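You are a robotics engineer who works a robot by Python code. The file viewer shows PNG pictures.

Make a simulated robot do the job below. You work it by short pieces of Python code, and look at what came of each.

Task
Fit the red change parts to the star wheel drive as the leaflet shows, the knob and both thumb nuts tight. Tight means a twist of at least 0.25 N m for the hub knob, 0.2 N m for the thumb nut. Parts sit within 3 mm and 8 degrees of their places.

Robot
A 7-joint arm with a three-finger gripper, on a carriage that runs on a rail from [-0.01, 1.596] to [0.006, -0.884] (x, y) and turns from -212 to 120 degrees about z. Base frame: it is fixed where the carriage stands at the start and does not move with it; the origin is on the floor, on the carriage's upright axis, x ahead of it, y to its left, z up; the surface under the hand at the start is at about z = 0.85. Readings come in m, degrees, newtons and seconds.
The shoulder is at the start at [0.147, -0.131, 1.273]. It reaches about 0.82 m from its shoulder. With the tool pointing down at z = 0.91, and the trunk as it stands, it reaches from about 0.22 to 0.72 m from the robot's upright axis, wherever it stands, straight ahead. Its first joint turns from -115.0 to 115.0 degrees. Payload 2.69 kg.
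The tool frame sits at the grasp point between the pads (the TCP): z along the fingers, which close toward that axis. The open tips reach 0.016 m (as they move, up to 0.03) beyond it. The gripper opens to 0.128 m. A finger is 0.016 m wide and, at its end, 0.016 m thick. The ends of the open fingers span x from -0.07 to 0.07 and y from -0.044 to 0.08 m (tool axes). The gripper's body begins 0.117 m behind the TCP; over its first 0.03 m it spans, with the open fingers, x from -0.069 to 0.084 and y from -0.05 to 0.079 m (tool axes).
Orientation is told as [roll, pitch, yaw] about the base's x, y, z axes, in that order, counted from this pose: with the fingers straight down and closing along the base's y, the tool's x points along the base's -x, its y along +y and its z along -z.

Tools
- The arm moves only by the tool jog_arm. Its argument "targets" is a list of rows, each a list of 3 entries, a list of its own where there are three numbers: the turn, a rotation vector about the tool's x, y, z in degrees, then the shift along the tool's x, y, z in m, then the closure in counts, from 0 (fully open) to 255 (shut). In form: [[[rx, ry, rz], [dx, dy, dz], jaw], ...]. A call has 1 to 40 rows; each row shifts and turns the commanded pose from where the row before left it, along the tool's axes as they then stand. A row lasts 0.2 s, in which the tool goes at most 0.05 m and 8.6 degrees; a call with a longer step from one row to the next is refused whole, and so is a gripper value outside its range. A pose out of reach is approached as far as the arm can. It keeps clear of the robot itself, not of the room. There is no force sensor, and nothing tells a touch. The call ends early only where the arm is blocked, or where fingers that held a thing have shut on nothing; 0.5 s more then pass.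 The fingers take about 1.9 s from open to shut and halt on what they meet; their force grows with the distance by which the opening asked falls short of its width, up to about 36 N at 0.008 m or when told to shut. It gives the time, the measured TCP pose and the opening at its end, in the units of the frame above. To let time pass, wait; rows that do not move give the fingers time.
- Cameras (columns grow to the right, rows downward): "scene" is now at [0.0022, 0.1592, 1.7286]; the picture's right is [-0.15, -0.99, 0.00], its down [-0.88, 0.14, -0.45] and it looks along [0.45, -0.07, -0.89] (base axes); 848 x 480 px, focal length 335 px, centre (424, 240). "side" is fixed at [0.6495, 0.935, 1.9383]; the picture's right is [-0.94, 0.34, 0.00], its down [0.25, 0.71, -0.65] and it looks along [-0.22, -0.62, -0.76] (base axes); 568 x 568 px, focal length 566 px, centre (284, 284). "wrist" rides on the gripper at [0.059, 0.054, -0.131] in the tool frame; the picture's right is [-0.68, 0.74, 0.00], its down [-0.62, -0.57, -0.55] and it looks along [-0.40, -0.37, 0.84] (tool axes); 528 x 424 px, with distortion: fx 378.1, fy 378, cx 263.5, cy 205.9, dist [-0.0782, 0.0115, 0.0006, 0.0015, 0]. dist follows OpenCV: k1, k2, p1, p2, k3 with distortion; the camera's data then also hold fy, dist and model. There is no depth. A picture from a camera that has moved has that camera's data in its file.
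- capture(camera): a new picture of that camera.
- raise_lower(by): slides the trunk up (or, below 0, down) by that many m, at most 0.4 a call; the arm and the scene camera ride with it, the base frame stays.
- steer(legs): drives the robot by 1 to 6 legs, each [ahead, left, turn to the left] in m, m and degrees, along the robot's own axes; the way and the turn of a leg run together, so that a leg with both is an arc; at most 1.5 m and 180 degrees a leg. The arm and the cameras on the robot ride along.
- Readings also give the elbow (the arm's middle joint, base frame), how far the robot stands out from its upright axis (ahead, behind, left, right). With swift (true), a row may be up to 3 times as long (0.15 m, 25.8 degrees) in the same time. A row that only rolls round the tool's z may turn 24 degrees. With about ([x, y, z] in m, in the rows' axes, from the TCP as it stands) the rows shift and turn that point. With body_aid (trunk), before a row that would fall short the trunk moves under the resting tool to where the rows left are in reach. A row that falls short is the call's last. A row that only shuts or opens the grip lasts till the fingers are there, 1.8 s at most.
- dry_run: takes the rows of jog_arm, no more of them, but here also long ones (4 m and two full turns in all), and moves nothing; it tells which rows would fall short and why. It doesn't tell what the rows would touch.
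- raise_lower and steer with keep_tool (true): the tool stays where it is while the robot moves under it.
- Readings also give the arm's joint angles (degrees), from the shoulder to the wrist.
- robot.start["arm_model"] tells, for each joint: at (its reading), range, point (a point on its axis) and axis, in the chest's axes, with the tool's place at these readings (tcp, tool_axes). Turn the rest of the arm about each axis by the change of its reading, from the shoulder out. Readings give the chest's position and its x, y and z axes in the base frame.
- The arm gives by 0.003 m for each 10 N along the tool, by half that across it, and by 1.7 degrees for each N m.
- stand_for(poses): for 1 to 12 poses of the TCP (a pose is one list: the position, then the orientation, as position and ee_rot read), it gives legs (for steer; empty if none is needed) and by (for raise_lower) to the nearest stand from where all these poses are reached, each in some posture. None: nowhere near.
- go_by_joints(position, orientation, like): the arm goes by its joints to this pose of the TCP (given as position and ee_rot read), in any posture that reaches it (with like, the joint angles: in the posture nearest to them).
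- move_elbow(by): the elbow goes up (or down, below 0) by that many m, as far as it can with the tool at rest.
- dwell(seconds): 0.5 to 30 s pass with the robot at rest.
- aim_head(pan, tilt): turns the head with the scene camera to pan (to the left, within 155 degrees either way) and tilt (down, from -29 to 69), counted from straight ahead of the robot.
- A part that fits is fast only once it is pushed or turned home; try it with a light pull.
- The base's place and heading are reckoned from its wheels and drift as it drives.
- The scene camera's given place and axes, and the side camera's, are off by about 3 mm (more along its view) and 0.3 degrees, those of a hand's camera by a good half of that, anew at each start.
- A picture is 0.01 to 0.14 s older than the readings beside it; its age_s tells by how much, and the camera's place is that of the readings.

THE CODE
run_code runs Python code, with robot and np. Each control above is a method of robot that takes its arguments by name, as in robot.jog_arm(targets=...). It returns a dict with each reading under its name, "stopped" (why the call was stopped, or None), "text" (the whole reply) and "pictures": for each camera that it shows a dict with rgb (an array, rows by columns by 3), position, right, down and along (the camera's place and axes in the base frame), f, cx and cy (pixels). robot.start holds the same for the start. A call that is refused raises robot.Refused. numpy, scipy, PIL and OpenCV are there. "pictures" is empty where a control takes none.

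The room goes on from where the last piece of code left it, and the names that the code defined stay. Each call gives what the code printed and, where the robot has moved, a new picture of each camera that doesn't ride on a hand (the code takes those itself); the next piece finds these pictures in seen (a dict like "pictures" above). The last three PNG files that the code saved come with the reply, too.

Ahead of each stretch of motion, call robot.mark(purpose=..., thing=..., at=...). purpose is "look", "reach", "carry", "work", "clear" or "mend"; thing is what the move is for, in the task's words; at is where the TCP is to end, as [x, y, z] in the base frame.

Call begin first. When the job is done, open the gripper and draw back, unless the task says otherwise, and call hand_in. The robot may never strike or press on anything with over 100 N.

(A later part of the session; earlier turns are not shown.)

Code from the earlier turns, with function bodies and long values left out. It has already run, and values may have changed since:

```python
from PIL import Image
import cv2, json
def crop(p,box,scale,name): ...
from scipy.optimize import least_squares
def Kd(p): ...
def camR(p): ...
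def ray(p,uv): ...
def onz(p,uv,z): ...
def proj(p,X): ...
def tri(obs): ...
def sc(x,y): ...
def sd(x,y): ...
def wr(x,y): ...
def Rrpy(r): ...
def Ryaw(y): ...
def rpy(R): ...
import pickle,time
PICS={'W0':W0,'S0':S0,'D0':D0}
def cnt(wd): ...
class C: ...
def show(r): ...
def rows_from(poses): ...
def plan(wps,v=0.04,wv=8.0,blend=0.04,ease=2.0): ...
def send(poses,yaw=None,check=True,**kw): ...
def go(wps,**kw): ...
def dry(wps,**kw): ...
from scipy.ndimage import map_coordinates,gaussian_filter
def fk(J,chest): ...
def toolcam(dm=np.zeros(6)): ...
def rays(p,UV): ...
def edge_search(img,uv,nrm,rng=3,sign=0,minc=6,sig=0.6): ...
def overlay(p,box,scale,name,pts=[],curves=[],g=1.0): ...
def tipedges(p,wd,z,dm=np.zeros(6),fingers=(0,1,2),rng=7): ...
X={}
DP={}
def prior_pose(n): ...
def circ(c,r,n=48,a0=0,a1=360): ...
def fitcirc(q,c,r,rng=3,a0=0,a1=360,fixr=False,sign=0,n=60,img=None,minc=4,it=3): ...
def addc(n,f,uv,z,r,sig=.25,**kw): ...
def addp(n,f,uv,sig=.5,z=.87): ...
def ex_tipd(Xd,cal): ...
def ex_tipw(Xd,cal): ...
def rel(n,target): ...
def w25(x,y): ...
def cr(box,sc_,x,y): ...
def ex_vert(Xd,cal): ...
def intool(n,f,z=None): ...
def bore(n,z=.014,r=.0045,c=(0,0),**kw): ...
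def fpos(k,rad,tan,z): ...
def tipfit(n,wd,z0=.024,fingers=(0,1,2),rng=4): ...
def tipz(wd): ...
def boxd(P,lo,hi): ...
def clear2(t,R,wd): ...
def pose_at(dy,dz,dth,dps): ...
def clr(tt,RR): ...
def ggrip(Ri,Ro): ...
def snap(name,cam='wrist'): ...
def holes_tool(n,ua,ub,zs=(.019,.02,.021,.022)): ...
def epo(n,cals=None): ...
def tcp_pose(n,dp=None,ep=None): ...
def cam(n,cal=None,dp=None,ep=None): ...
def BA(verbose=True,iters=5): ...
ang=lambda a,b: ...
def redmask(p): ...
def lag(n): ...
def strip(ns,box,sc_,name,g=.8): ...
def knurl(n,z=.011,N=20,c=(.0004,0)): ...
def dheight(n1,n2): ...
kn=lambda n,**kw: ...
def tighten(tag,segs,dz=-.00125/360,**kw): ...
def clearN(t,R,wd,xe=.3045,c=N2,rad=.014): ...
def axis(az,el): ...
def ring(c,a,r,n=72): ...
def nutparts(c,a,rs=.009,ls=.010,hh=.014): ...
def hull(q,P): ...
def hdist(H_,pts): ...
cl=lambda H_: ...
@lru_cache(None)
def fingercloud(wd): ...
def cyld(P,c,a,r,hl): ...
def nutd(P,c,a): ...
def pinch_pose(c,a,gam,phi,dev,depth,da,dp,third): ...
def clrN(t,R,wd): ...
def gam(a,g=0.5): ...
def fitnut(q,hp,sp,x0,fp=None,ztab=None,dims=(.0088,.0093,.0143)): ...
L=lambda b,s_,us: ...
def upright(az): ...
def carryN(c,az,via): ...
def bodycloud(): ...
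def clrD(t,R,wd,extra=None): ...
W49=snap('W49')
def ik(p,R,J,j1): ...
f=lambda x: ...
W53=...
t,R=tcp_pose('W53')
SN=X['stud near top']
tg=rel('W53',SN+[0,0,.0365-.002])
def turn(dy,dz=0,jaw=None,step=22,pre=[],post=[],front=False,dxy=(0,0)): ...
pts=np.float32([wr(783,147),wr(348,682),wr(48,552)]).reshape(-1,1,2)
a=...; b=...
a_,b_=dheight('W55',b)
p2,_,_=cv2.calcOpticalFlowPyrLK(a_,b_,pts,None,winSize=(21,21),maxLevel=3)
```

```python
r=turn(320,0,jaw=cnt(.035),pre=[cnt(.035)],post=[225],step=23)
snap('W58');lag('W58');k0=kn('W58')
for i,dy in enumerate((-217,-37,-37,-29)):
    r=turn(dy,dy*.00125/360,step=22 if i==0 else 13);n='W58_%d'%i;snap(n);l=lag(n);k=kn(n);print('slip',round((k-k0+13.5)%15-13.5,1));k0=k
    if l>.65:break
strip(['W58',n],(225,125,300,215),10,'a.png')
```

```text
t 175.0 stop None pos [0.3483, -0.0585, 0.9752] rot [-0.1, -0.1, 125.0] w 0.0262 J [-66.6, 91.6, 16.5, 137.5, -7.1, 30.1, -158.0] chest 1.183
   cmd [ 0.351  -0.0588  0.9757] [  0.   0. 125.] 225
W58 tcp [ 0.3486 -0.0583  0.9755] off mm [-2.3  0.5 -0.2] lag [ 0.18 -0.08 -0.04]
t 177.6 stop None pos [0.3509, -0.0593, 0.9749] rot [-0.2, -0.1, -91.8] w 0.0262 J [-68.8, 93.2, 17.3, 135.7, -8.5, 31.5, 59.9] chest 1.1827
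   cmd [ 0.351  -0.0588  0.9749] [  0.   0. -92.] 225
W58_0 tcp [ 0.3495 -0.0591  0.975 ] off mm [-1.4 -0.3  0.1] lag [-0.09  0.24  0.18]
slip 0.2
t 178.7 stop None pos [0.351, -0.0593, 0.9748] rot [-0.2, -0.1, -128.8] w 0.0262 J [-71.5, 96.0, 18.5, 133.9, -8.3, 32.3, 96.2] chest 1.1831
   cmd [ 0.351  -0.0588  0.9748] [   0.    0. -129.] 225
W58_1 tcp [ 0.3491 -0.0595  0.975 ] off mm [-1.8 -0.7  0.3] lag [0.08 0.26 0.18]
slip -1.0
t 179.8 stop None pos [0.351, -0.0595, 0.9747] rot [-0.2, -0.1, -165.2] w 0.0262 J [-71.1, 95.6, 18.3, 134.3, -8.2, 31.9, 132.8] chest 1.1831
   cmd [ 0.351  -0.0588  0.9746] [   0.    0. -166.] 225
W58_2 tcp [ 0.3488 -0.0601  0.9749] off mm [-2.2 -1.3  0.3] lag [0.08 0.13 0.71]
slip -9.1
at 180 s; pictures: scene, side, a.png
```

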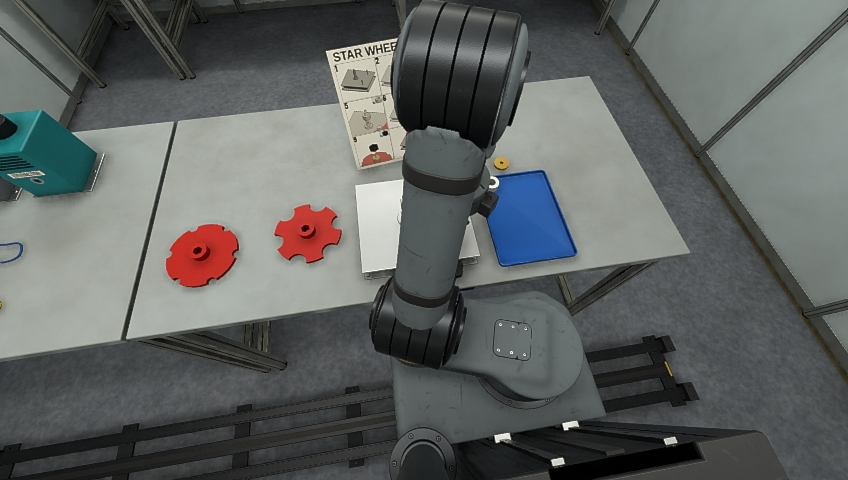

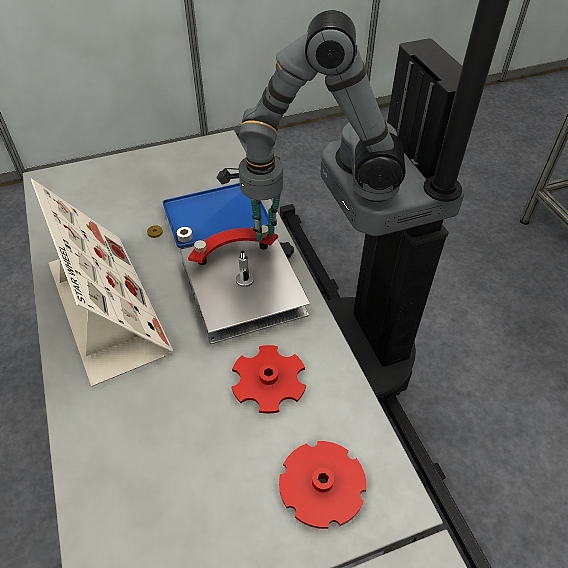

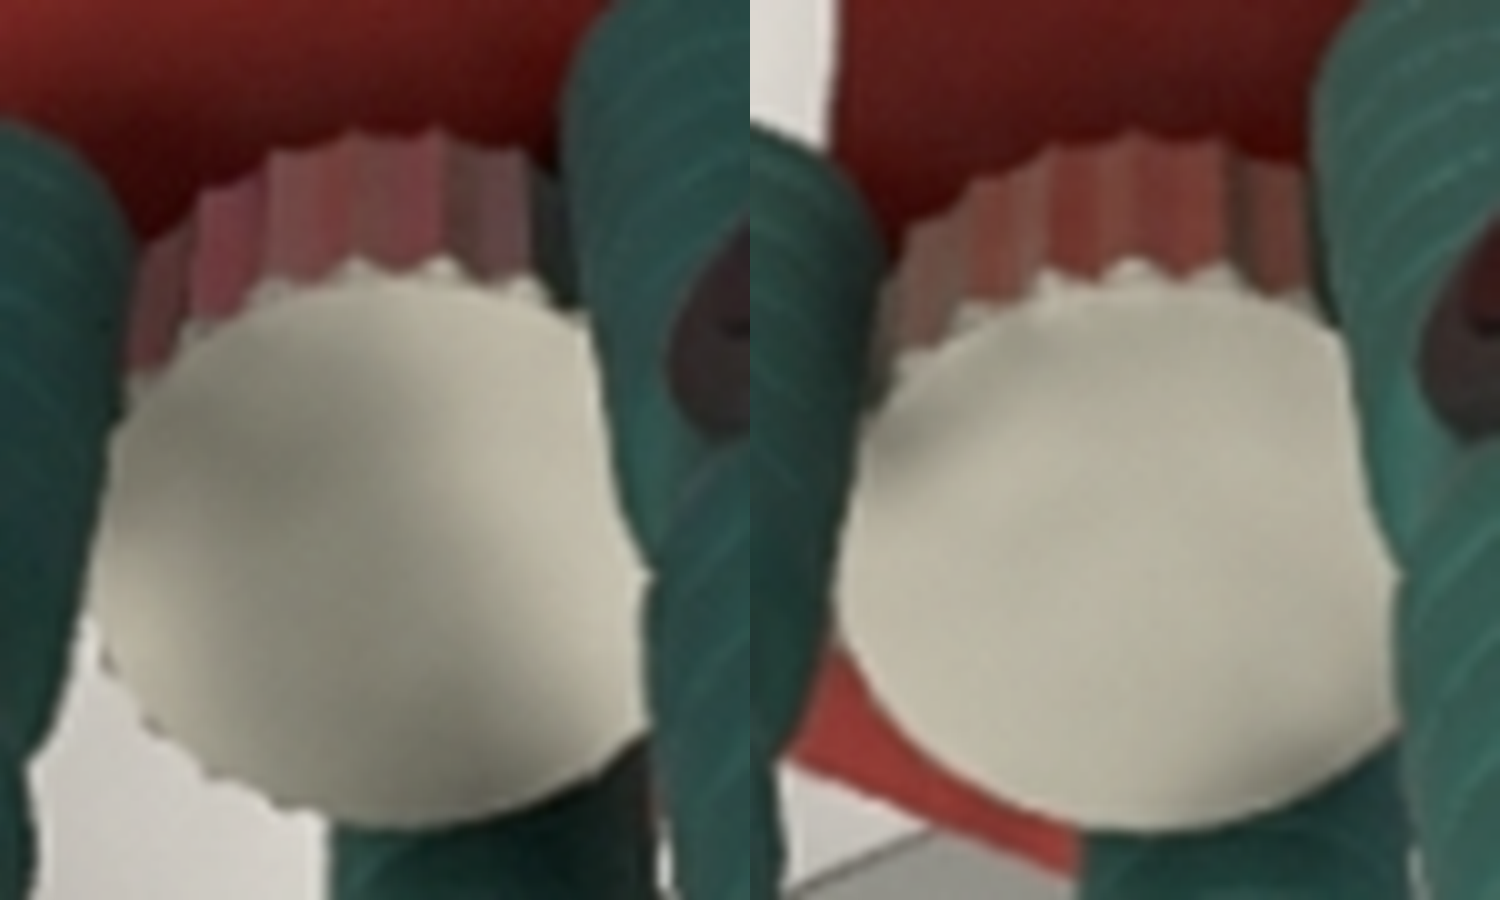

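```python
r=turn(-12,0,step=6);snap('W59');lag('W59');print('slip',round((kn('W59')-k0+13.5)%15-13.5,1))
CL=X['collar'];print(CL)
for n in('W4','W5'):
    q=cam(n);c,r_,e,m=fitcirc(q,CL,.02,sign=-1);c2,r2,e,m2=fitcirc(q,CL,.0115,sign=1);print(n,c,r_,c2,r2,m2)
    for z in(.852,.854,.856):print(z,fitcirc(q,np.r_[CL[:2],z],r_,sign=0,a0=60,a1=170,fixr=True)[0])
q=cam('W5');print('rim inner',onz(q,wr(203,200),.865),onz(q,wr(60,281),.865),'outer',onz(q,wr(222,200),.862),onz(q,wr(60,293),.865))
```

```text
t 180.7 stop None pos [0.3509, -0.0593, 0.9747] rot [-0.1, 0.1, -177.6] w 0.0262 J [-71.1, 95.6, 18.2, 134.5, -7.9, 31.5, 145.0] chest 1.1831
   cmd [ 0.351  -0.0588  0.9746] [   0.    0. -178.] 225
W59 tcp [ 0.349  -0.0594  0.9747] off mm [-1.9 -0.6  0.1] lag [ 0.05 -0.13  0.39]
slip -12.1
[ 0.5263 -0.2063  0.878 ]
W4 [ 0.5265 -0.2064  0.878 ] 0.01988563940365981 [ 0.5264 -0.2064  0.878 ] 0.011211034009539548 0.07639753431558544
0.852 [ 0.5284 -0.209   0.852 ]
0.854 [ 0.5278 -0.2082  0.854 ]
0.856 [ 0.5272 -0.2074  0.856 ]
W5 [ 0.5263 -0.2063  0.878 ] 0.019877031716348054 [ 0.5262 -0.2063  0.878 ] 0.011244287554145166 0.08935607462775913
0.852 [ 0.5283 -0.2092  0.852 ]
0.854 [ 0.5276 -0.2083  0.854 ]
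0.856 [ 0.527  -0.2074  0.856 ]
rim inner [ 0.5182 -0.1745  0.865 ] [ 0.5511 -0.2366  0.865 ] outer [ 0.519  -0.1688  0.862 ] [ 0.5561 -0.238   0.865 ]
at 181 s; pictures: scene, side
```

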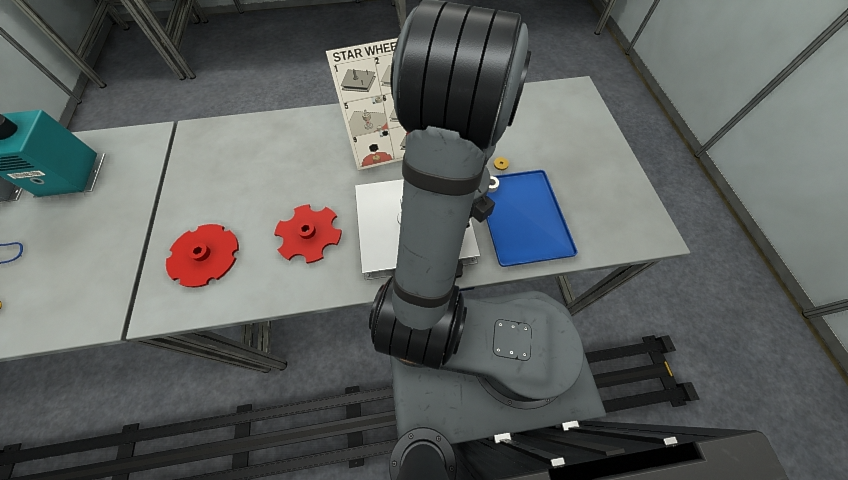

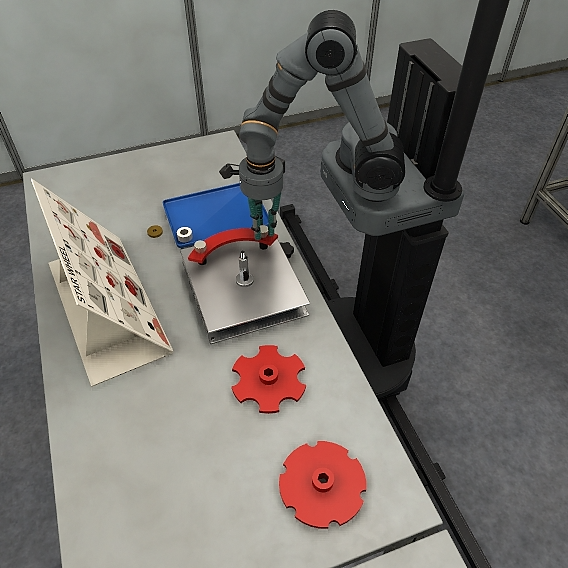

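```python
robot.mark(purpose='clear',thing='second thumb nut',at=(C.p+[0,0,.04]).tolist())
r=send([(C.p.copy(),C.R,cnt(0.04))]);snap('W60');lag('W60')
def relpose(n1,n2,zf=None):
    """camera turn about z between two wrist pictures, from tracked edges"""
    a_,b_=dheight(n1,n2);im=PICS[n1]['rgb'].astype(int);im2=PICS[n2]['rgb'].astype(int)
    g=((im[...,1]>im[...,0]*1.3)|(im2[...,1]>im2[...,0]*1.3)).astype(np.uint8);m=255*(1-cv2.dilate(cv2.erode(g,np.ones((3,3))),np.ones((41,41))))
    p1=cv2.goodFeaturesToTrack(a_,20,.05,15,mask=m.astype(np.uint8));p2,_,_=cv2.calcOpticalFlowPyrLK(a_,b_,p1,None,winSize=(15,15),maxLevel=2)
    return np.c_[p1[:,0],(p2-p1)[:,0]].round(2)
print(relpose('W59','W60'));crop(PICS['W60'],(0,0,528,424),2,'a.png')
```

```text
t 181.4 stop None pos [0.351, -0.0602, 0.9744] rot [-0.1, 0.1, -177.6] w 0.04 J [-71.0, 95.5, 18.2, 134.4, -7.9, 31.6, 145.0] chest 1.1831
   cmd [ 0.351  -0.0588  0.9746] [   0.    0. -178.] 175
W60 tcp [ 0.3498 -0.06    0.9749] off mm [-1.1 -1.2  0.2] lag [ 0.03 -0.07  0.37]
[[ 33.   125.     2.54   3.42]
 [ 57.   133.     2.11   3.35]
 [395.   114.     0.67   0.9 ]
 [ 18.   129.     1.77   4.13]
 [363.   412.     3.43  -0.05]
 [ 57.   149.     2.03   3.49]
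 [343.   421.     3.38   0.17]
 [460.   117.     1.41  -0.3 ]
 [256.   152.     1.22   2.19]
 [ 76.   133.     2.01   3.35]
 [338.   379.     2.92   0.17]
 [159.     1.    -2.99  -0.08]
 [ 73.   161.     2.     3.3 ]
 [ 55.   169.     2.01   3.02]
 [  9.   143.     0.75   5.33]
 [ 39.   151.    -0.39   6.46]
 [ 40.   167.     2.73   3.23]
 [ 85.   147.     1.97   3.1 ]
 [220.   107.    -0.16  -0.67]]
at 181 s; pictures: scene, side, a.png
```

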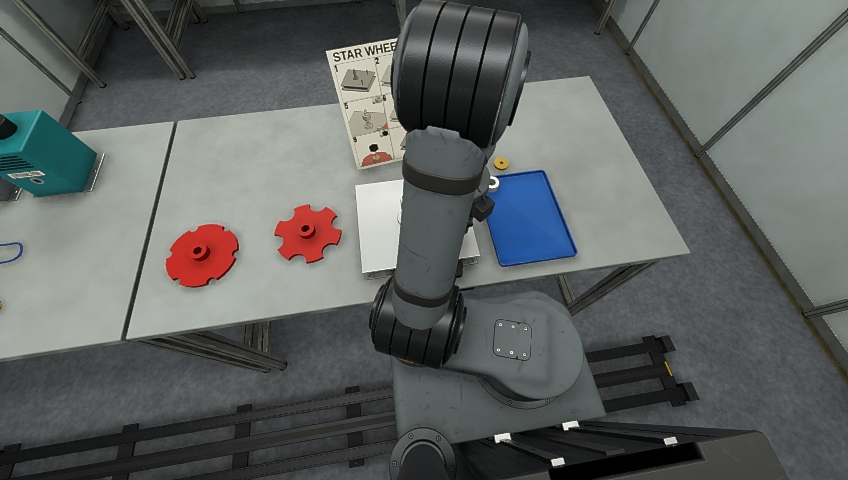

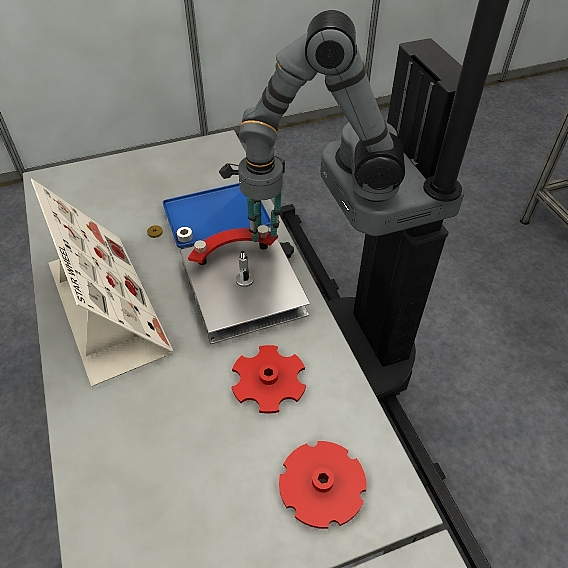

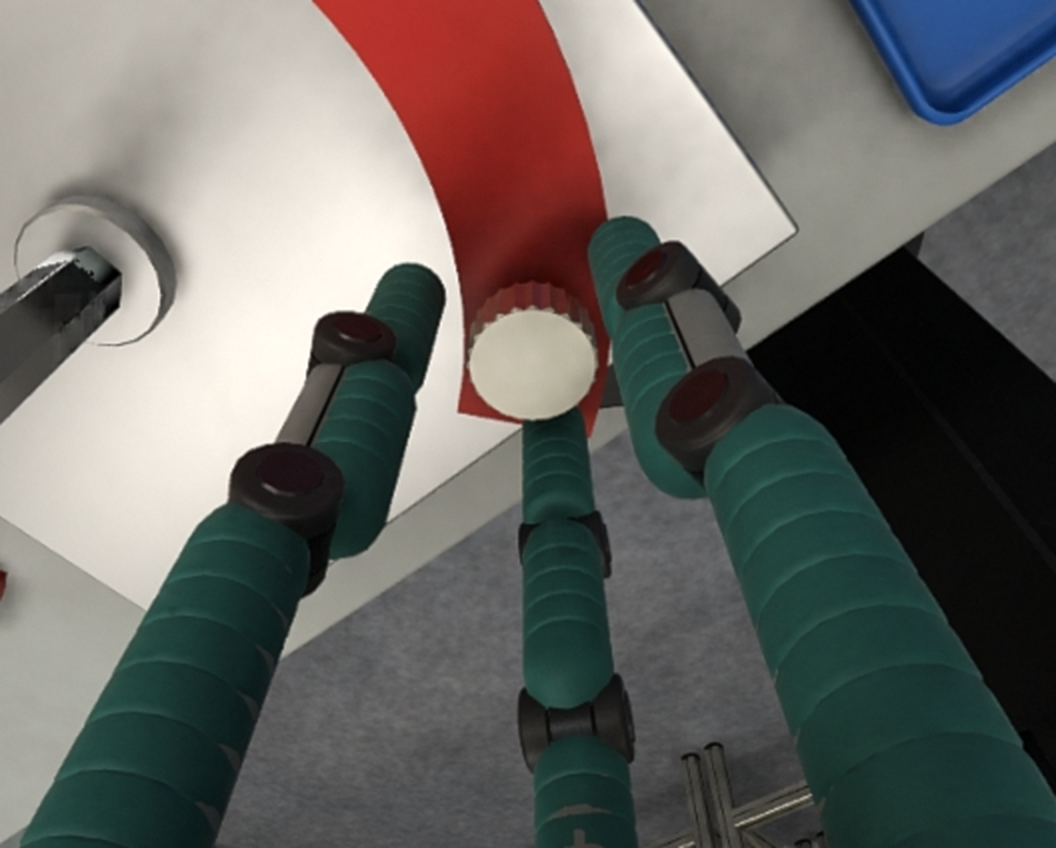

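```python
SC=np.array([0.4295,0.0390]);DY=np.radians(0.45)
def model_edges():
    Rz=np.array([[np.cos(DY),-np.sin(DY)],[np.sin(DY),np.cos(DY)]]);E=[]
    for r_ in(.109,.145):
        a=np.radians(np.linspace(-140,-40,60))+DY;E+=[(np.r_[SC+r_*np.array([np.cos(x),np.sin(x)]),.941],np.array([np.cos(x),np.sin(x),0])) for x in a]
    cs=[X[k] for k in('c near left','c near right','c far right','c far left')]
    for a,b_ in zip(cs,cs[1:]+cs[:1]):
        d=(b_-a)/np.linalg.norm(b_-a);n=np.array([d[1],-d[0],0]);E+=[(a+(b_-a)*f,n) for f in np.linspace(.02,.98,70)]
    return np.array([e[0] for e in E]),np.array([e[1] for e in E])
def springback(n1,n2,extra=[],excl=[]):
    P,Nn=model_edges();q=cam(n1);Pc=(P-q['position'])@camR(q);ok=(Pc[:,2]>.05)&(np.abs(Pc[:,:2]/Pc[:,2:]).max(1)<.8);P,Nn=P[ok],Nn[ok]
    uv=proj(q,P);tn=proj(q,P+np.cross([0,0,1.],Nn)*1e-3)-uv;nr=np.c_[tn[:,1],-tn[:,0]];nr/=np.linalg.norm(nr,axis=1)[:,None]
    ims=[PICS[n]['rgb'].astype(float) for n in(n1,n2)];g=sum(im[...,1]>im[...,0]*1.3+2 for im in ims).astype(np.uint8);g=cv2.dilate(cv2.erode(g,np.ones((3,3))),np.ones((45,45)))
    for x0,y0,x1,y1 in excl:g[y0:y1,x0:x1]=1
    ok=(uv>9).all(1)&(uv<[518,414]).all(1);ok[ok]=g[uv[ok,1].astype(int),uv[ok,0].astype(int)]==0;P,uv,nr=P[ok],uv[ok],nr[ok]
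    ims=[gaussian_filter(im,(.7,.7,0)) for im in ims]
    def prof(im,tt): Q=uv[:,None]+tt[None,:,None]*nr[:,None];return np.gradient(np.stack([map_coordinates(im[...,c],[Q[...,1],Q[...,0]],order=3,mode='nearest') for c in range(3)],-1),axis=1)
    A=prof(ims[0],np.arange(-100,101)*.05)*np.hanning(201)[None,:,None]**.3;B=prof(ims[1],np.arange(-220,221)*.05)
    cc=np.array([(A*B[:,i:i+201]).sum((1,2))/np.sqrt((A**2).sum((1,2))*(B[:,i:i+201]**2).sum((1,2))) for i in range(241)]).T
    sh=(cc.argmax(1)-120)*.05;ok=cc.max(1)>.93;P,uv,nr,sh=P[ok],uv[ok],nr[ok],sh[ok]
    PX=np.array([onz(q,e[:2],e[4]) for e in extra]);FX=np.array([e[2:4] for e in extra]);d0=DP.get(n1,np.zeros(6))
    def f(x):
        q2=cam(n1,dp=d0+x*1e-3);o=[(((proj(q2,P)-uv)*nr).sum(1)-sh)/.15,x/[3,3,1,5,5,50]]
        if len(extra):o.append(((proj(q2,PX)-proj(q,PX)-FX)/.15).ravel())
        return np.concatenate(o)
    z=least_squares(f,np.ones(6),loss='soft_l1');sd_=np.sqrt(np.diag(np.linalg.inv(z.jac.T@z.jac)))
    print(n1,n2,'edges',len(P),'shift mm',z.x[:3].round(2),'turn deg',np.degrees(z.x[3:]*1e-3).round(3),'+-',np.degrees(sd_[5]*1e-3).round(3),'-> N m',round(-np.degrees(z.x[5]*1e-3)/1.7,2))
springback('W59','W60',[(57,149,2.03,3.49,.92),(73,161,2.0,3.3,.91),(363,412,3.43,-.05,.1),(338,379,2.92,.17,.05)])
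# absolute yaw of the hand from the picture against the reading
def absyaw(n):
    P,Nn=model_edges();q=cam(n);Pc=(P-q['position'])@camR(q);ok=(Pc[:,2]>.05)&(np.abs(Pc[:,:2]/Pc[:,2:]).max(1)<.8)&(P[:,2]<.91);P,Nn=P[ok],Nn[ok]
    uv=proj(q,P);tn=proj(q,P+np.cross([0,0,1.],Nn)*1e-3)-uv;nr=np.c_[tn[:,1],-tn[:,0]];nr/=np.linalg.norm(nr,axis=1)[:,None]
    im=PICS[n]['rgb'].astype(float);g=((im[...,1]>im[...,0]*1.3+2)|(im[...,0]>2*im[...,1])).astype(np.uint8);g=cv2.dilate(cv2.erode(g,np.ones((3,3))),np.ones((35,35)))
    ok=(uv>9).all(1)&(uv<[518,414]).all(1);ok[ok]=g[uv[ok,1].astype(int),uv[ok,0].astype(int)]==0;P,Nn,uv,nr=P[ok],Nn[ok],uv[ok],nr[ok]
    nr*=np.sign(((proj(q,P+Nn*1e-3)-uv)*nr).sum(1))[:,None];e,ok=edge_search(im,uv,nr,rng=5,sign=-1,minc=5);out=[]
    for nn in np.unique(Nn.round(3),axis=0):
        k=ok&(np.abs(Nn-nn).max(1)<.01)
        if k.sum()>14:
            Q=np.array([onz(q,u,.901) for u in e[k]]);tt=np.cross([0,0,1.],nn);s_=(Q-Q.mean(0))@tt;dd=((Q-P[k])*nn).sum(1)
            z=least_squares(lambda x:(dd*1e3-x[0]-x[1]*s_)/.1,[np.median(dd)*1e3,1.],loss='cauchy');out.append((nn[:2].round().tolist(),int(k.sum()),round(np.degrees(z.x[1]*1e-3),2)))
    print(n,'true yaw minus reading',out)
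for n in('W32_1','W34_2','W35_1','W36','W37','W38','W58_0','W58_1','W58_2','W59','W60'):absyaw(n)
```

```text
W59 W60 edges 59 shift mm [ 1.35 -0.12  0.26] turn deg [-0.096 -0.019 -0.475] +- 0.023 -> N m 0.28
W32_1 true yaw minus reading []
W34_2 true yaw minus reading [([1.0, 0.0], 22, np.float64(0.98))]
W35_1 true yaw minus reading [([1.0, 0.0], 15, np.float64(-0.12))]
W36 true yaw minus reading [([1.0, 0.0], 23, np.float64(0.22))]
W37 true yaw minus reading [([1.0, 0.0], 18, np.float64(-0.19))]
W38 true yaw minus reading [([1.0, 0.0], 28, np.float64(0.94))]
W58_0 true yaw minus reading [([-1.0, -0.0], 29, np.float64(1.01))]
W58_1 true yaw minus reading [([-1.0, -0.0], 28, np.float64(0.8))]
W58_2 true yaw minus reading [([-1.0, -0.0], 19, np.float64(0.71)), ([0.0, -1.0], 22, np.float64(0.64))]
W59 true yaw minus reading [([-0.0, 1.0], 18, np.float64(0.52)), ([0.0, -1.0], 20, np.float64(0.41))]
W60 true yaw minus reading [([0.0, -1.0], 20, np.float64(-0.09))]
at 181 s; pictures: none, as the robot has not moved
```

```python
Image.fromarray(np.vstack([np.hstack([gam(PICS[n]['rgb'],.8) for n in row]) for row in(('W35_1','W36'),('W37','W38'))])).resize((1584,1272),Image.LANCZOS).save('a.png')
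def lineang(n,a,b_,z,img=None,rng=6):
    q=cam(n);a,b_=np.r_[a,z],np.r_[b_,z];P=a+np.linspace(0,1,150)[:,None]*(b_-a);d=(b_-a)/np.linalg.norm(b_-a);nn=np.cross([0,0,1.],d)
    Pc=(P-q['position'])@camR(q);P=P[(Pc[:,2]>.05)&(np.abs(Pc[:,:2]/Pc[:,2:]).max(1)<.8)]
    if len(P)<10:return None
    uv=proj(q,P);tn=proj(q,P+d*1e-3)-uv;nr=np.c_[tn[:,1],-tn[:,0]];nr/=np.linalg.norm(nr,axis=1)[:,None]
    im=PICS[n]['rgb'].astype(float);g=((im[...,1]>im[...,0]*1.3+2)&(im[...,1]>im[...,2])).astype(np.uint8);g=cv2.dilate(cv2.erode(g,np.ones((3,3))),np.ones((29,29)))
    ok=(uv>9).all(1)&(uv<[518,414]).all(1);ok[ok]=g[uv[ok,1].astype(int),uv[ok,0].astype(int)]==0
    if ok.sum()<10:return None
    e,k=edge_search(im[...,0],uv[ok],nr[ok],rng=rng,minc=8)
    if k.sum()<10:return None
    Q=np.array([onz(q,u,z) for u in e[k]]);s_=(Q-Q.mean(0))@d;dd=(Q-a)@nn*1e3
    z_=least_squares(lambda x:(dd-x[0]-x[1]*s_)/.2,[np.median(dd),1.],loss='cauchy');gd=abs(z_.fun)<3
    return float(round(np.degrees(z_.x[1]*1e-3),2)),int(gd.sum()),float(round(np.ptp(s_[gd]),2))
for n in('W21','W22','W12','W32_1','W34_2','W35_1','W36','W37','W38'):
    print(n,'tray right',lineang(n,[.30,-.3735],[.54,-.3705],.864),'tray far',lineang(n,[.5555,-.185],[.5578,-.355],.864),'tray near',lineang(n,[.2855,-.19],[.2878,-.36],.864),'table front',lineang(n,[.2495,-.05],[.2535,-.64],.85,rng=8))
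```

```text
W21 tray right (-0.28, 74, 0.21) tray far None tray near (-0.22, 91, 0.1) table front (0.06, 70, 0.47)
W22 tray right (-0.36, 72, 0.21) tray far None tray near (-0.36, 128, 0.15) table front (-0.15, 61, 0.35)
W12 tray right None tray far None tray near (-0.33, 84, 0.09) table front (-0.03, 39, 0.24)
W32_1 tray right (-1.13, 44, 0.1) tray far None tray near (-1.26, 112, 0.13) table front (-1.09, 27, 0.1)
W34_2 tray right (-1.28, 30, 0.16) tray far None tray near (-1.32, 93, 0.11) table front (0.59, 16, 0.24)
W35_1 tray right (-0.91, 38, 0.11) tray far (-0.4, 63, 0.09) tray near (-0.69, 58, 0.07) table front (-0.39, 27, 0.1)
W36 tray right (-0.66, 34, 0.16) tray far None tray near (-0.62, 95, 0.11) table front (-0.37, 27, 0.1)
W37 tray right (-0.26, 35, 0.19) tray far (-0.42, 146, 0.17) tray near (-0.35, 98, 0.11) table front (-0.04, 36, 0.28)
W38 tray right (-1.59, 27, 0.04) tray far (-1.34, 63, 0.07) tray near (-1.59, 54, 0.06) table front (-0.74, 18, 0.07)
at 181 s; pictures: a.png
```

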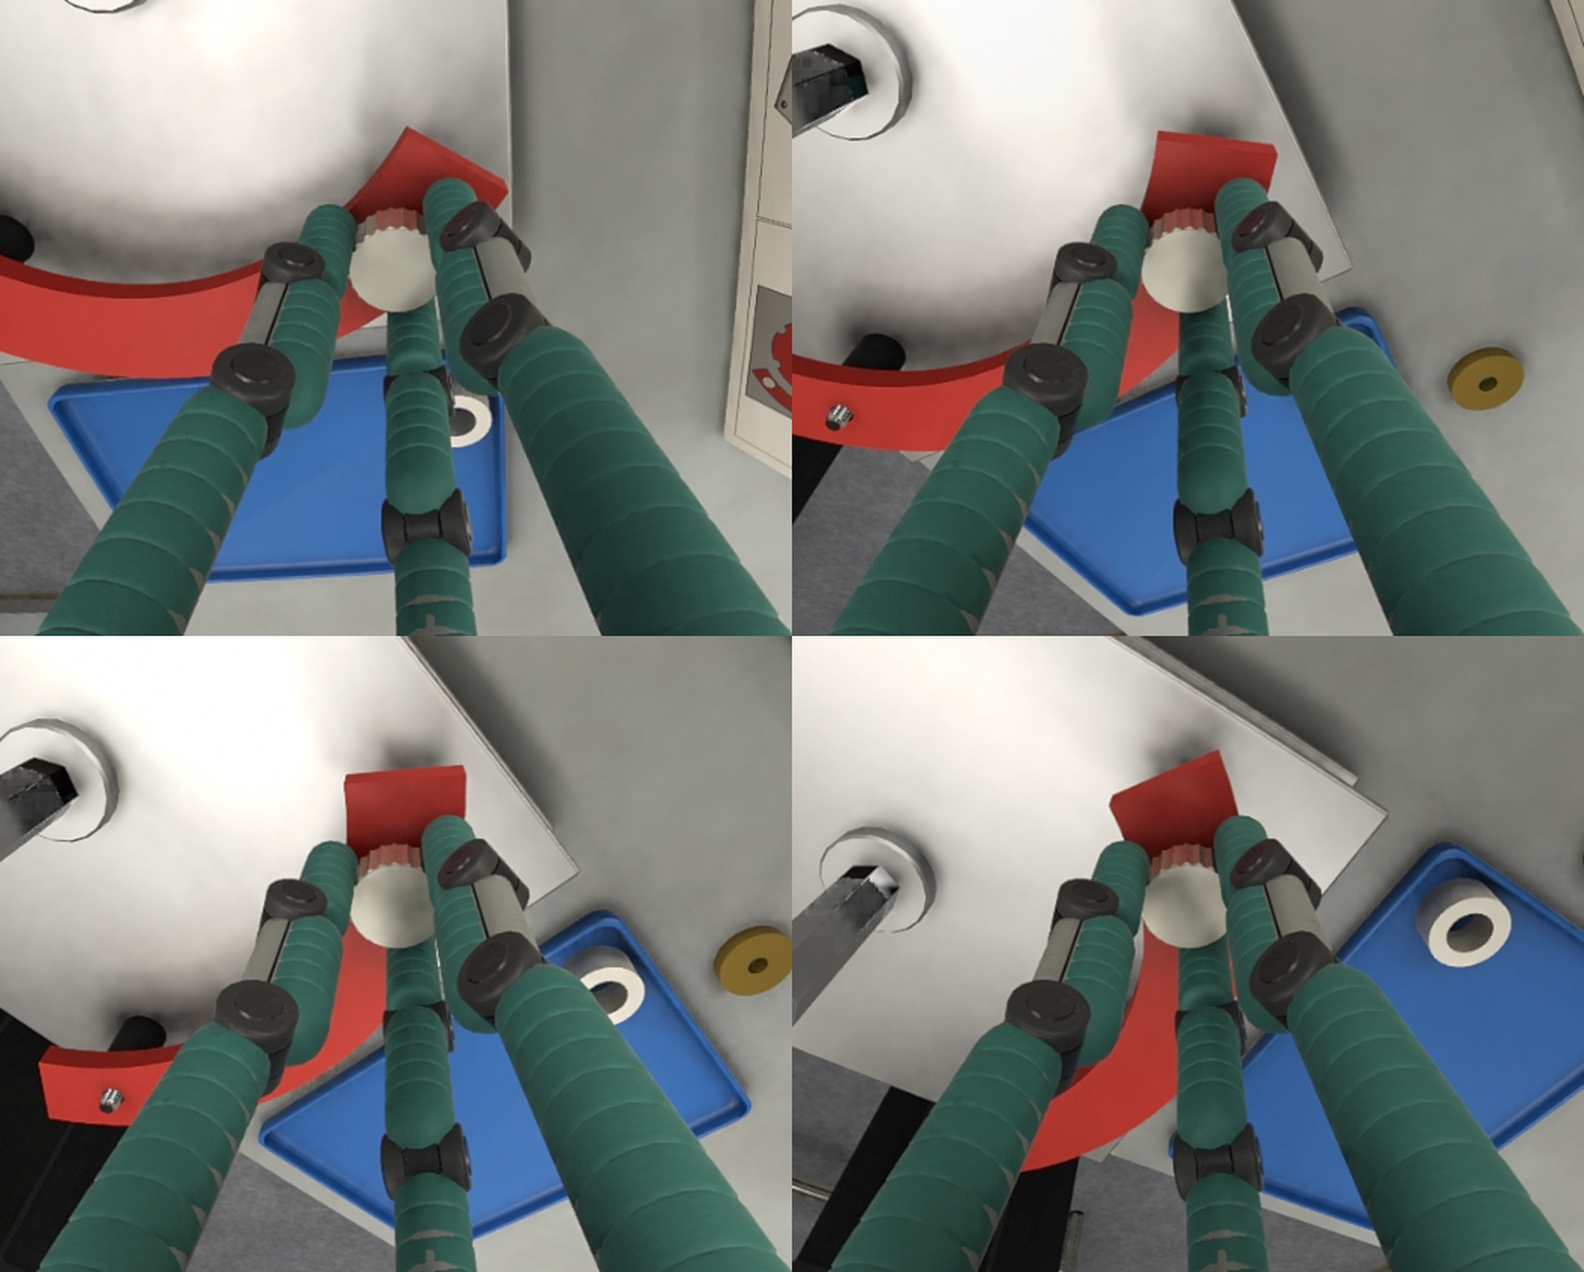

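```python
print({n:PICS[n]['age_s'] for n in('W32_1','W34_2','W35_1','W36','W37','W38','W58_0','W58_1','W58_2','W59','W60')})
_snap=snap
def snap(name,cam='wrist'):
    time.sleep(.35);return _snap(name,cam)
robot.mark(purpose='reach',thing='white collar',at=[.527,-.208,.895])
r=go([(C.p+[0,0,.045],-177,C.jaw),([.52,-.203,1.0],-152,cnt(.056)),([.528,-.2075,.922],-150,cnt(.056))],blend=[.02,.05])
W61=snap('W61');crop(W61,(0,0,528,424),2,'a.png');q=cam('W61');t,R=tcp_pose('W61');print(t-C.p)
for z in(.874,.876,.878):
    c,r_,e,m=fitcirc(q,np.r_[CL[:2],z],.02,sign=-1,rng=5);c2,r2,e,m2=fitcirc(q,c,.0112,sign=1);print(c,r_,c2,r2,m2)
for z in(.852,.854,.856):print(z,fitcirc(q,np.r_[c[:2],z],.02,sign=0,a0=-70,a1=45,fixr=True)[0])
```

```text
{'W32_1': 0.103, 'W34_2': 0.097, 'W35_1': 0.092, 'W36': 0.091, 'W37': 0.107, 'W38': 0.09, 'W58_0': 0.116, 'W58_1': 0.115, 'W58_2': 0.115, 'W59': 0.114, 'W60': 0.097}
t 184.0 stop None pos [0.5277, -0.2071, 0.9216] rot [-0.1, 0.0, -149.7] w 0.0566 J [-43.5, 75.2, 46.9, 91.9, -12.4, 48.0, 105.3] chest 1.1829
   cmd [ 0.528  -0.2075  0.922 ] [   0.    0. -150.] 143
[-0.0016  0.0003  0.0002]
[ 0.5259 -0.208   0.874 ] 0.020208135432704173 [ 0.5259 -0.208   0.874 ] 0.011500215195229606 0.09417738376738197
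[ 0.5268 -0.2082  0.876 ] 0.01997934282514048 [ 0.5267 -0.2082  0.876 ] 0.01137328667901648 0.05018933943206206
[ 0.5277 -0.2084  0.878 ] 0.019756325086856288 [ 0.5276 -0.2084  0.878 ] 0.011244049166643715 0.09183349929853163
0.852 [ 0.5285 -0.2062  0.852 ]
0.854 [ 0.5261 -0.2081  0.854 ]
0.856 [ 0.5267 -0.2082  0.856 ]
at 184 s; pictures: scene, side, a.png
```

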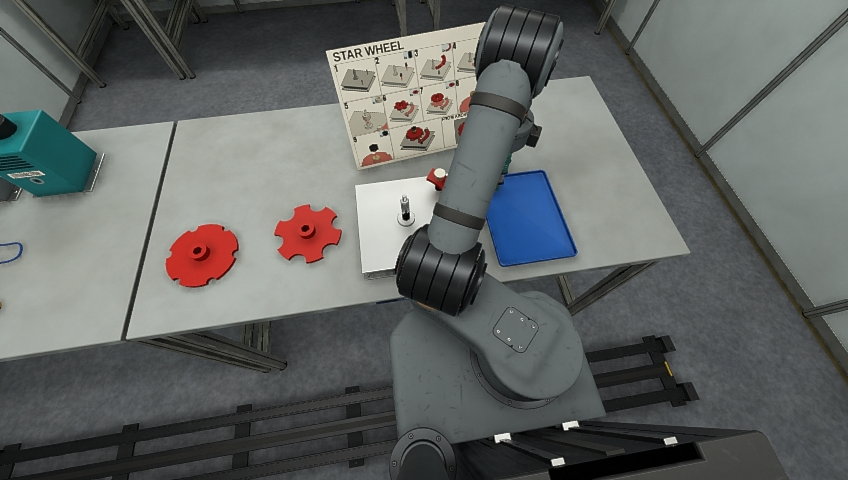

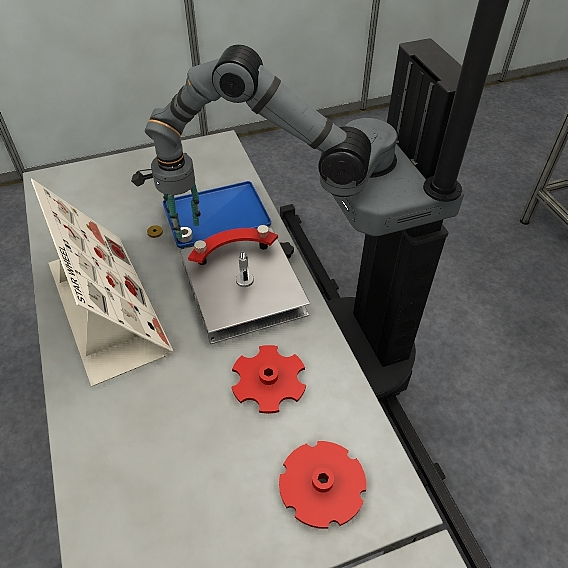

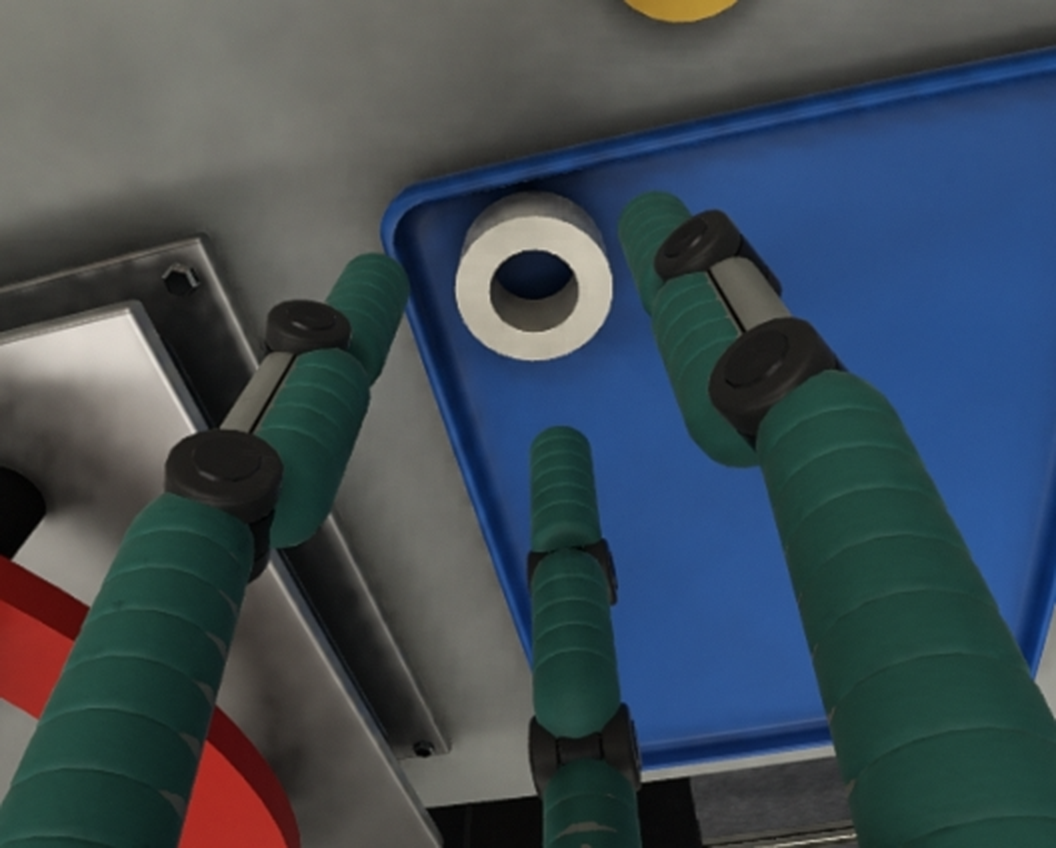

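```python
print([(z,onz(q,wr(640,133),z)[0].round(4),onz(cam('W5'),wr(60,293),z)[0].round(4)) for z in(.86,.863,.866)])
tg=rel('W61',[.5268,-.2082,.896])
ps,y=plan([(tg,-150,cnt(0.049))],v=0.012,ease=1.5);ps.append((tg,Ryaw(-150),cnt(0.033)))
r=send(ps,y)
W62=snap('W62');t=tcp_pose('W62')[0];print(t);bore('W62',t[2]-.876,.0113)
crop(W49,(0,0,200,110),7,'a.png');crop(W62,(0,0,528,424),2,'b.png');crop(PICS['W55'],(0,135,130,305),7,'c.png')
```

```text
[(0.86, np.float64(0.5564), np.float64(0.5585)), (0.863, np.float64(0.5572), np.float64(0.5571)), (0.866, np.float64(0.558), np.float64(0.5557))]
t 186.2 stop None pos [0.5268, -0.2072, 0.8949] rot [-0.2, 0.0, -149.7] w 0.0385 J [-43.7, 75.5, 50.7, 91.5, -11.2, 44.0, 106.3] chest 1.1829
   cmd [ 0.5284 -0.2085  0.8958] [   0.    0. -150.] 189
[ 0.5259 -0.2079  0.8959]
W62 held [0.0005 0.0002 0.0199] 0.01141 0.1 60
at 186 s; pictures: scene, side, a.png, b.png, c.png
```

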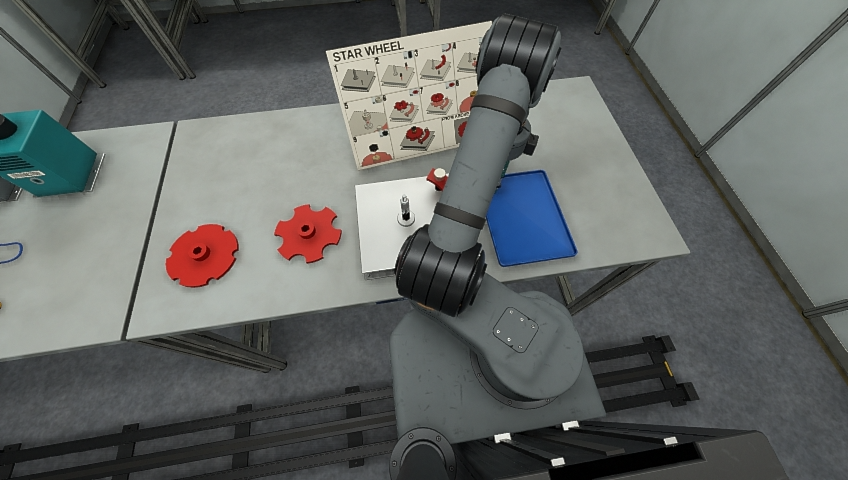

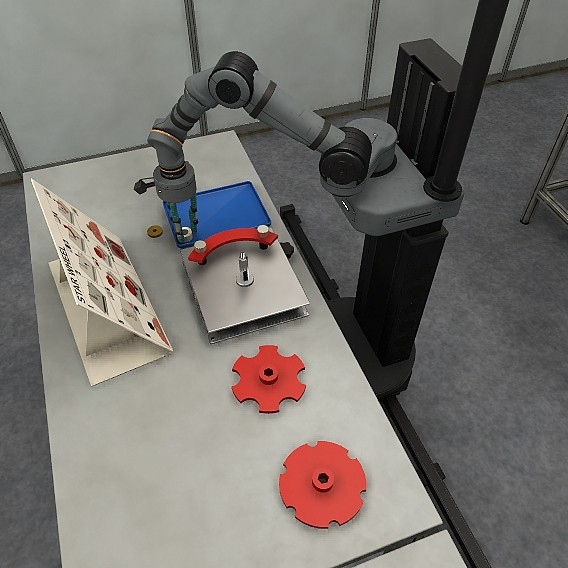

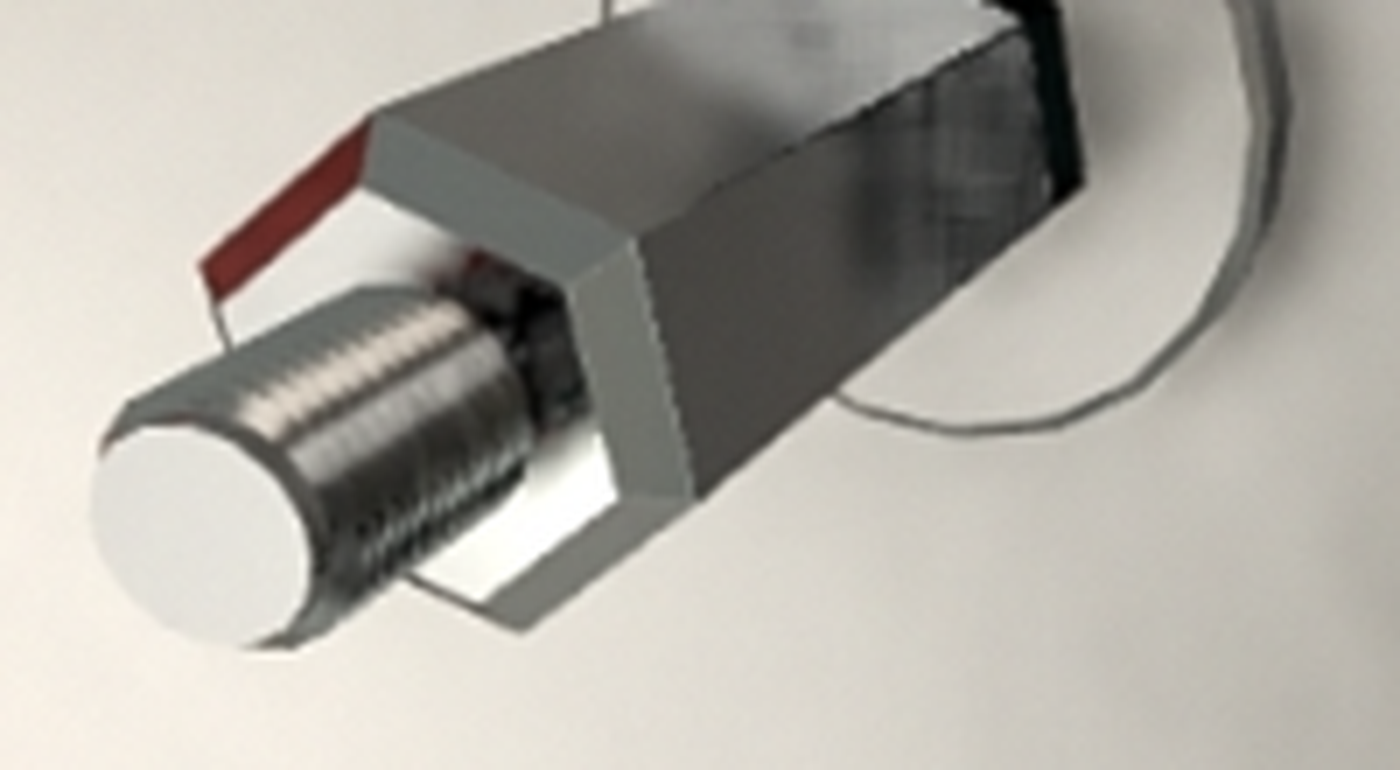

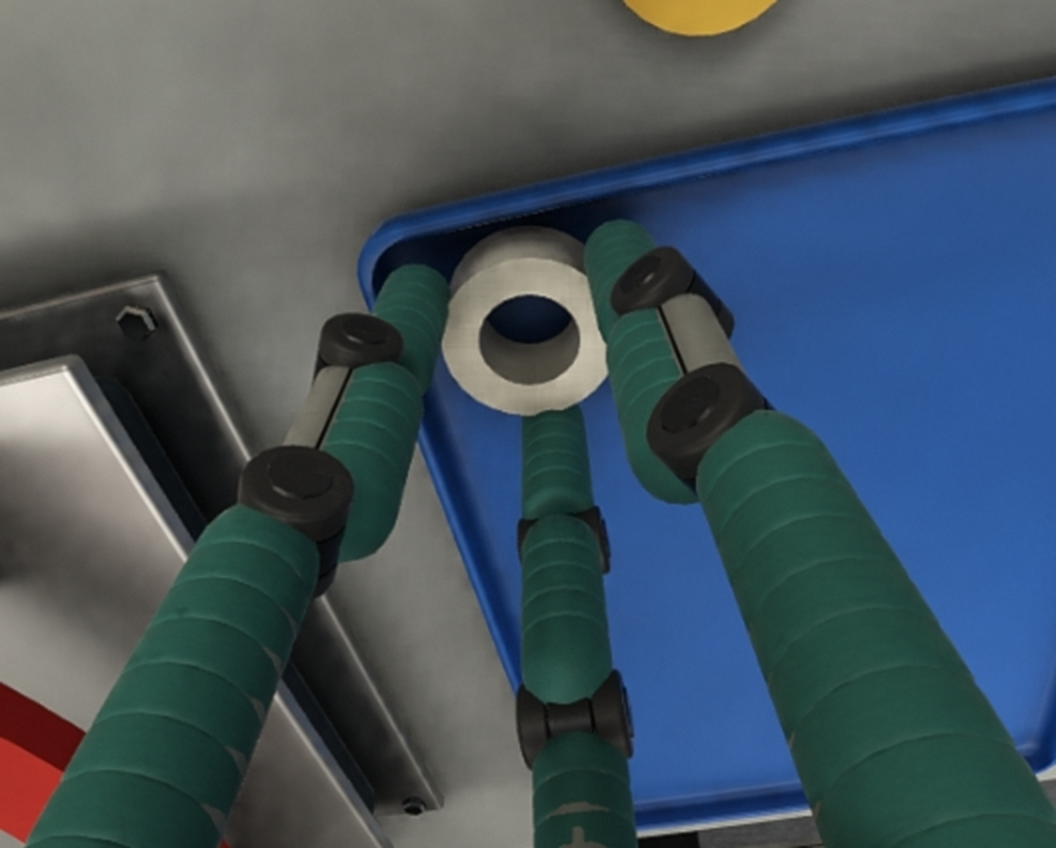

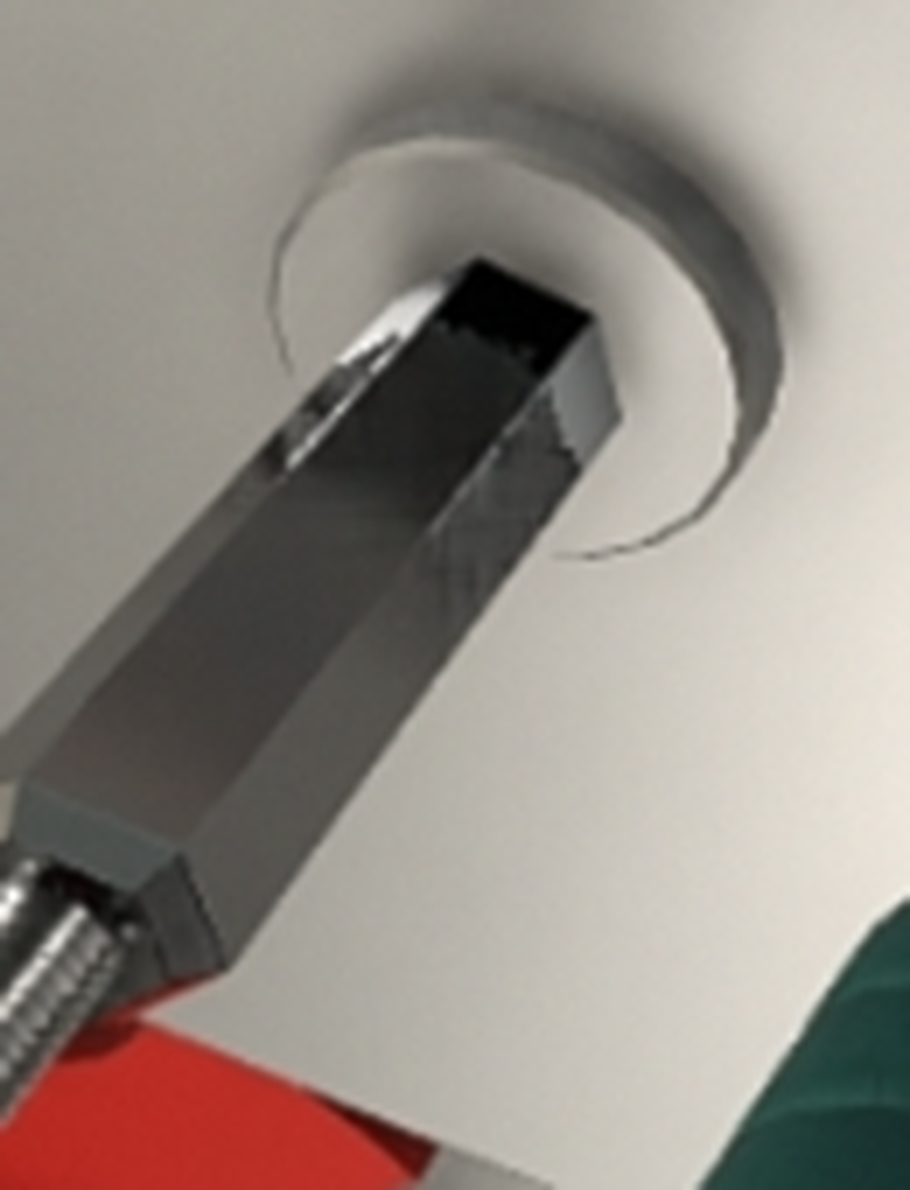

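```python
SH=X['shaft top'];robot.mark(purpose='carry',thing='white collar',at=[SH[0],SH[1],.95])
r=go([(C.p+[-.002,.002,.15],-140,C.jaw),([SH[0]+.003,SH[1]-.02,1.1],-102,C.jaw),([SH[0]+.0015,SH[1]-.0005,1.095],-100,C.jaw)],blend=.06)
W63=snap('W63');crop(W63,(0,0,528,424),2,'a.png');crop(gam(W63['rgb'],.8),(225,55,305,135),13,'b.png');bore('W63',.0199,.0113)
```

```text
t 189.2 stop None pos [0.4311, 0.0372, 1.0963] rot [-0.1, -0.1, -99.9] w 0.0385 J [-62.0, 62.4, 8.4, 111.6, -19.5, 70.6, 80.1] chest 1.1838
   cmd [0.4312 0.038  1.095 ] [   0.    0. -100.] 189
W63 held [0.0005 0.0002 0.0199] 0.01141 0.09 40
at 189 s; pictures: scene, side, a.png, b.png
```

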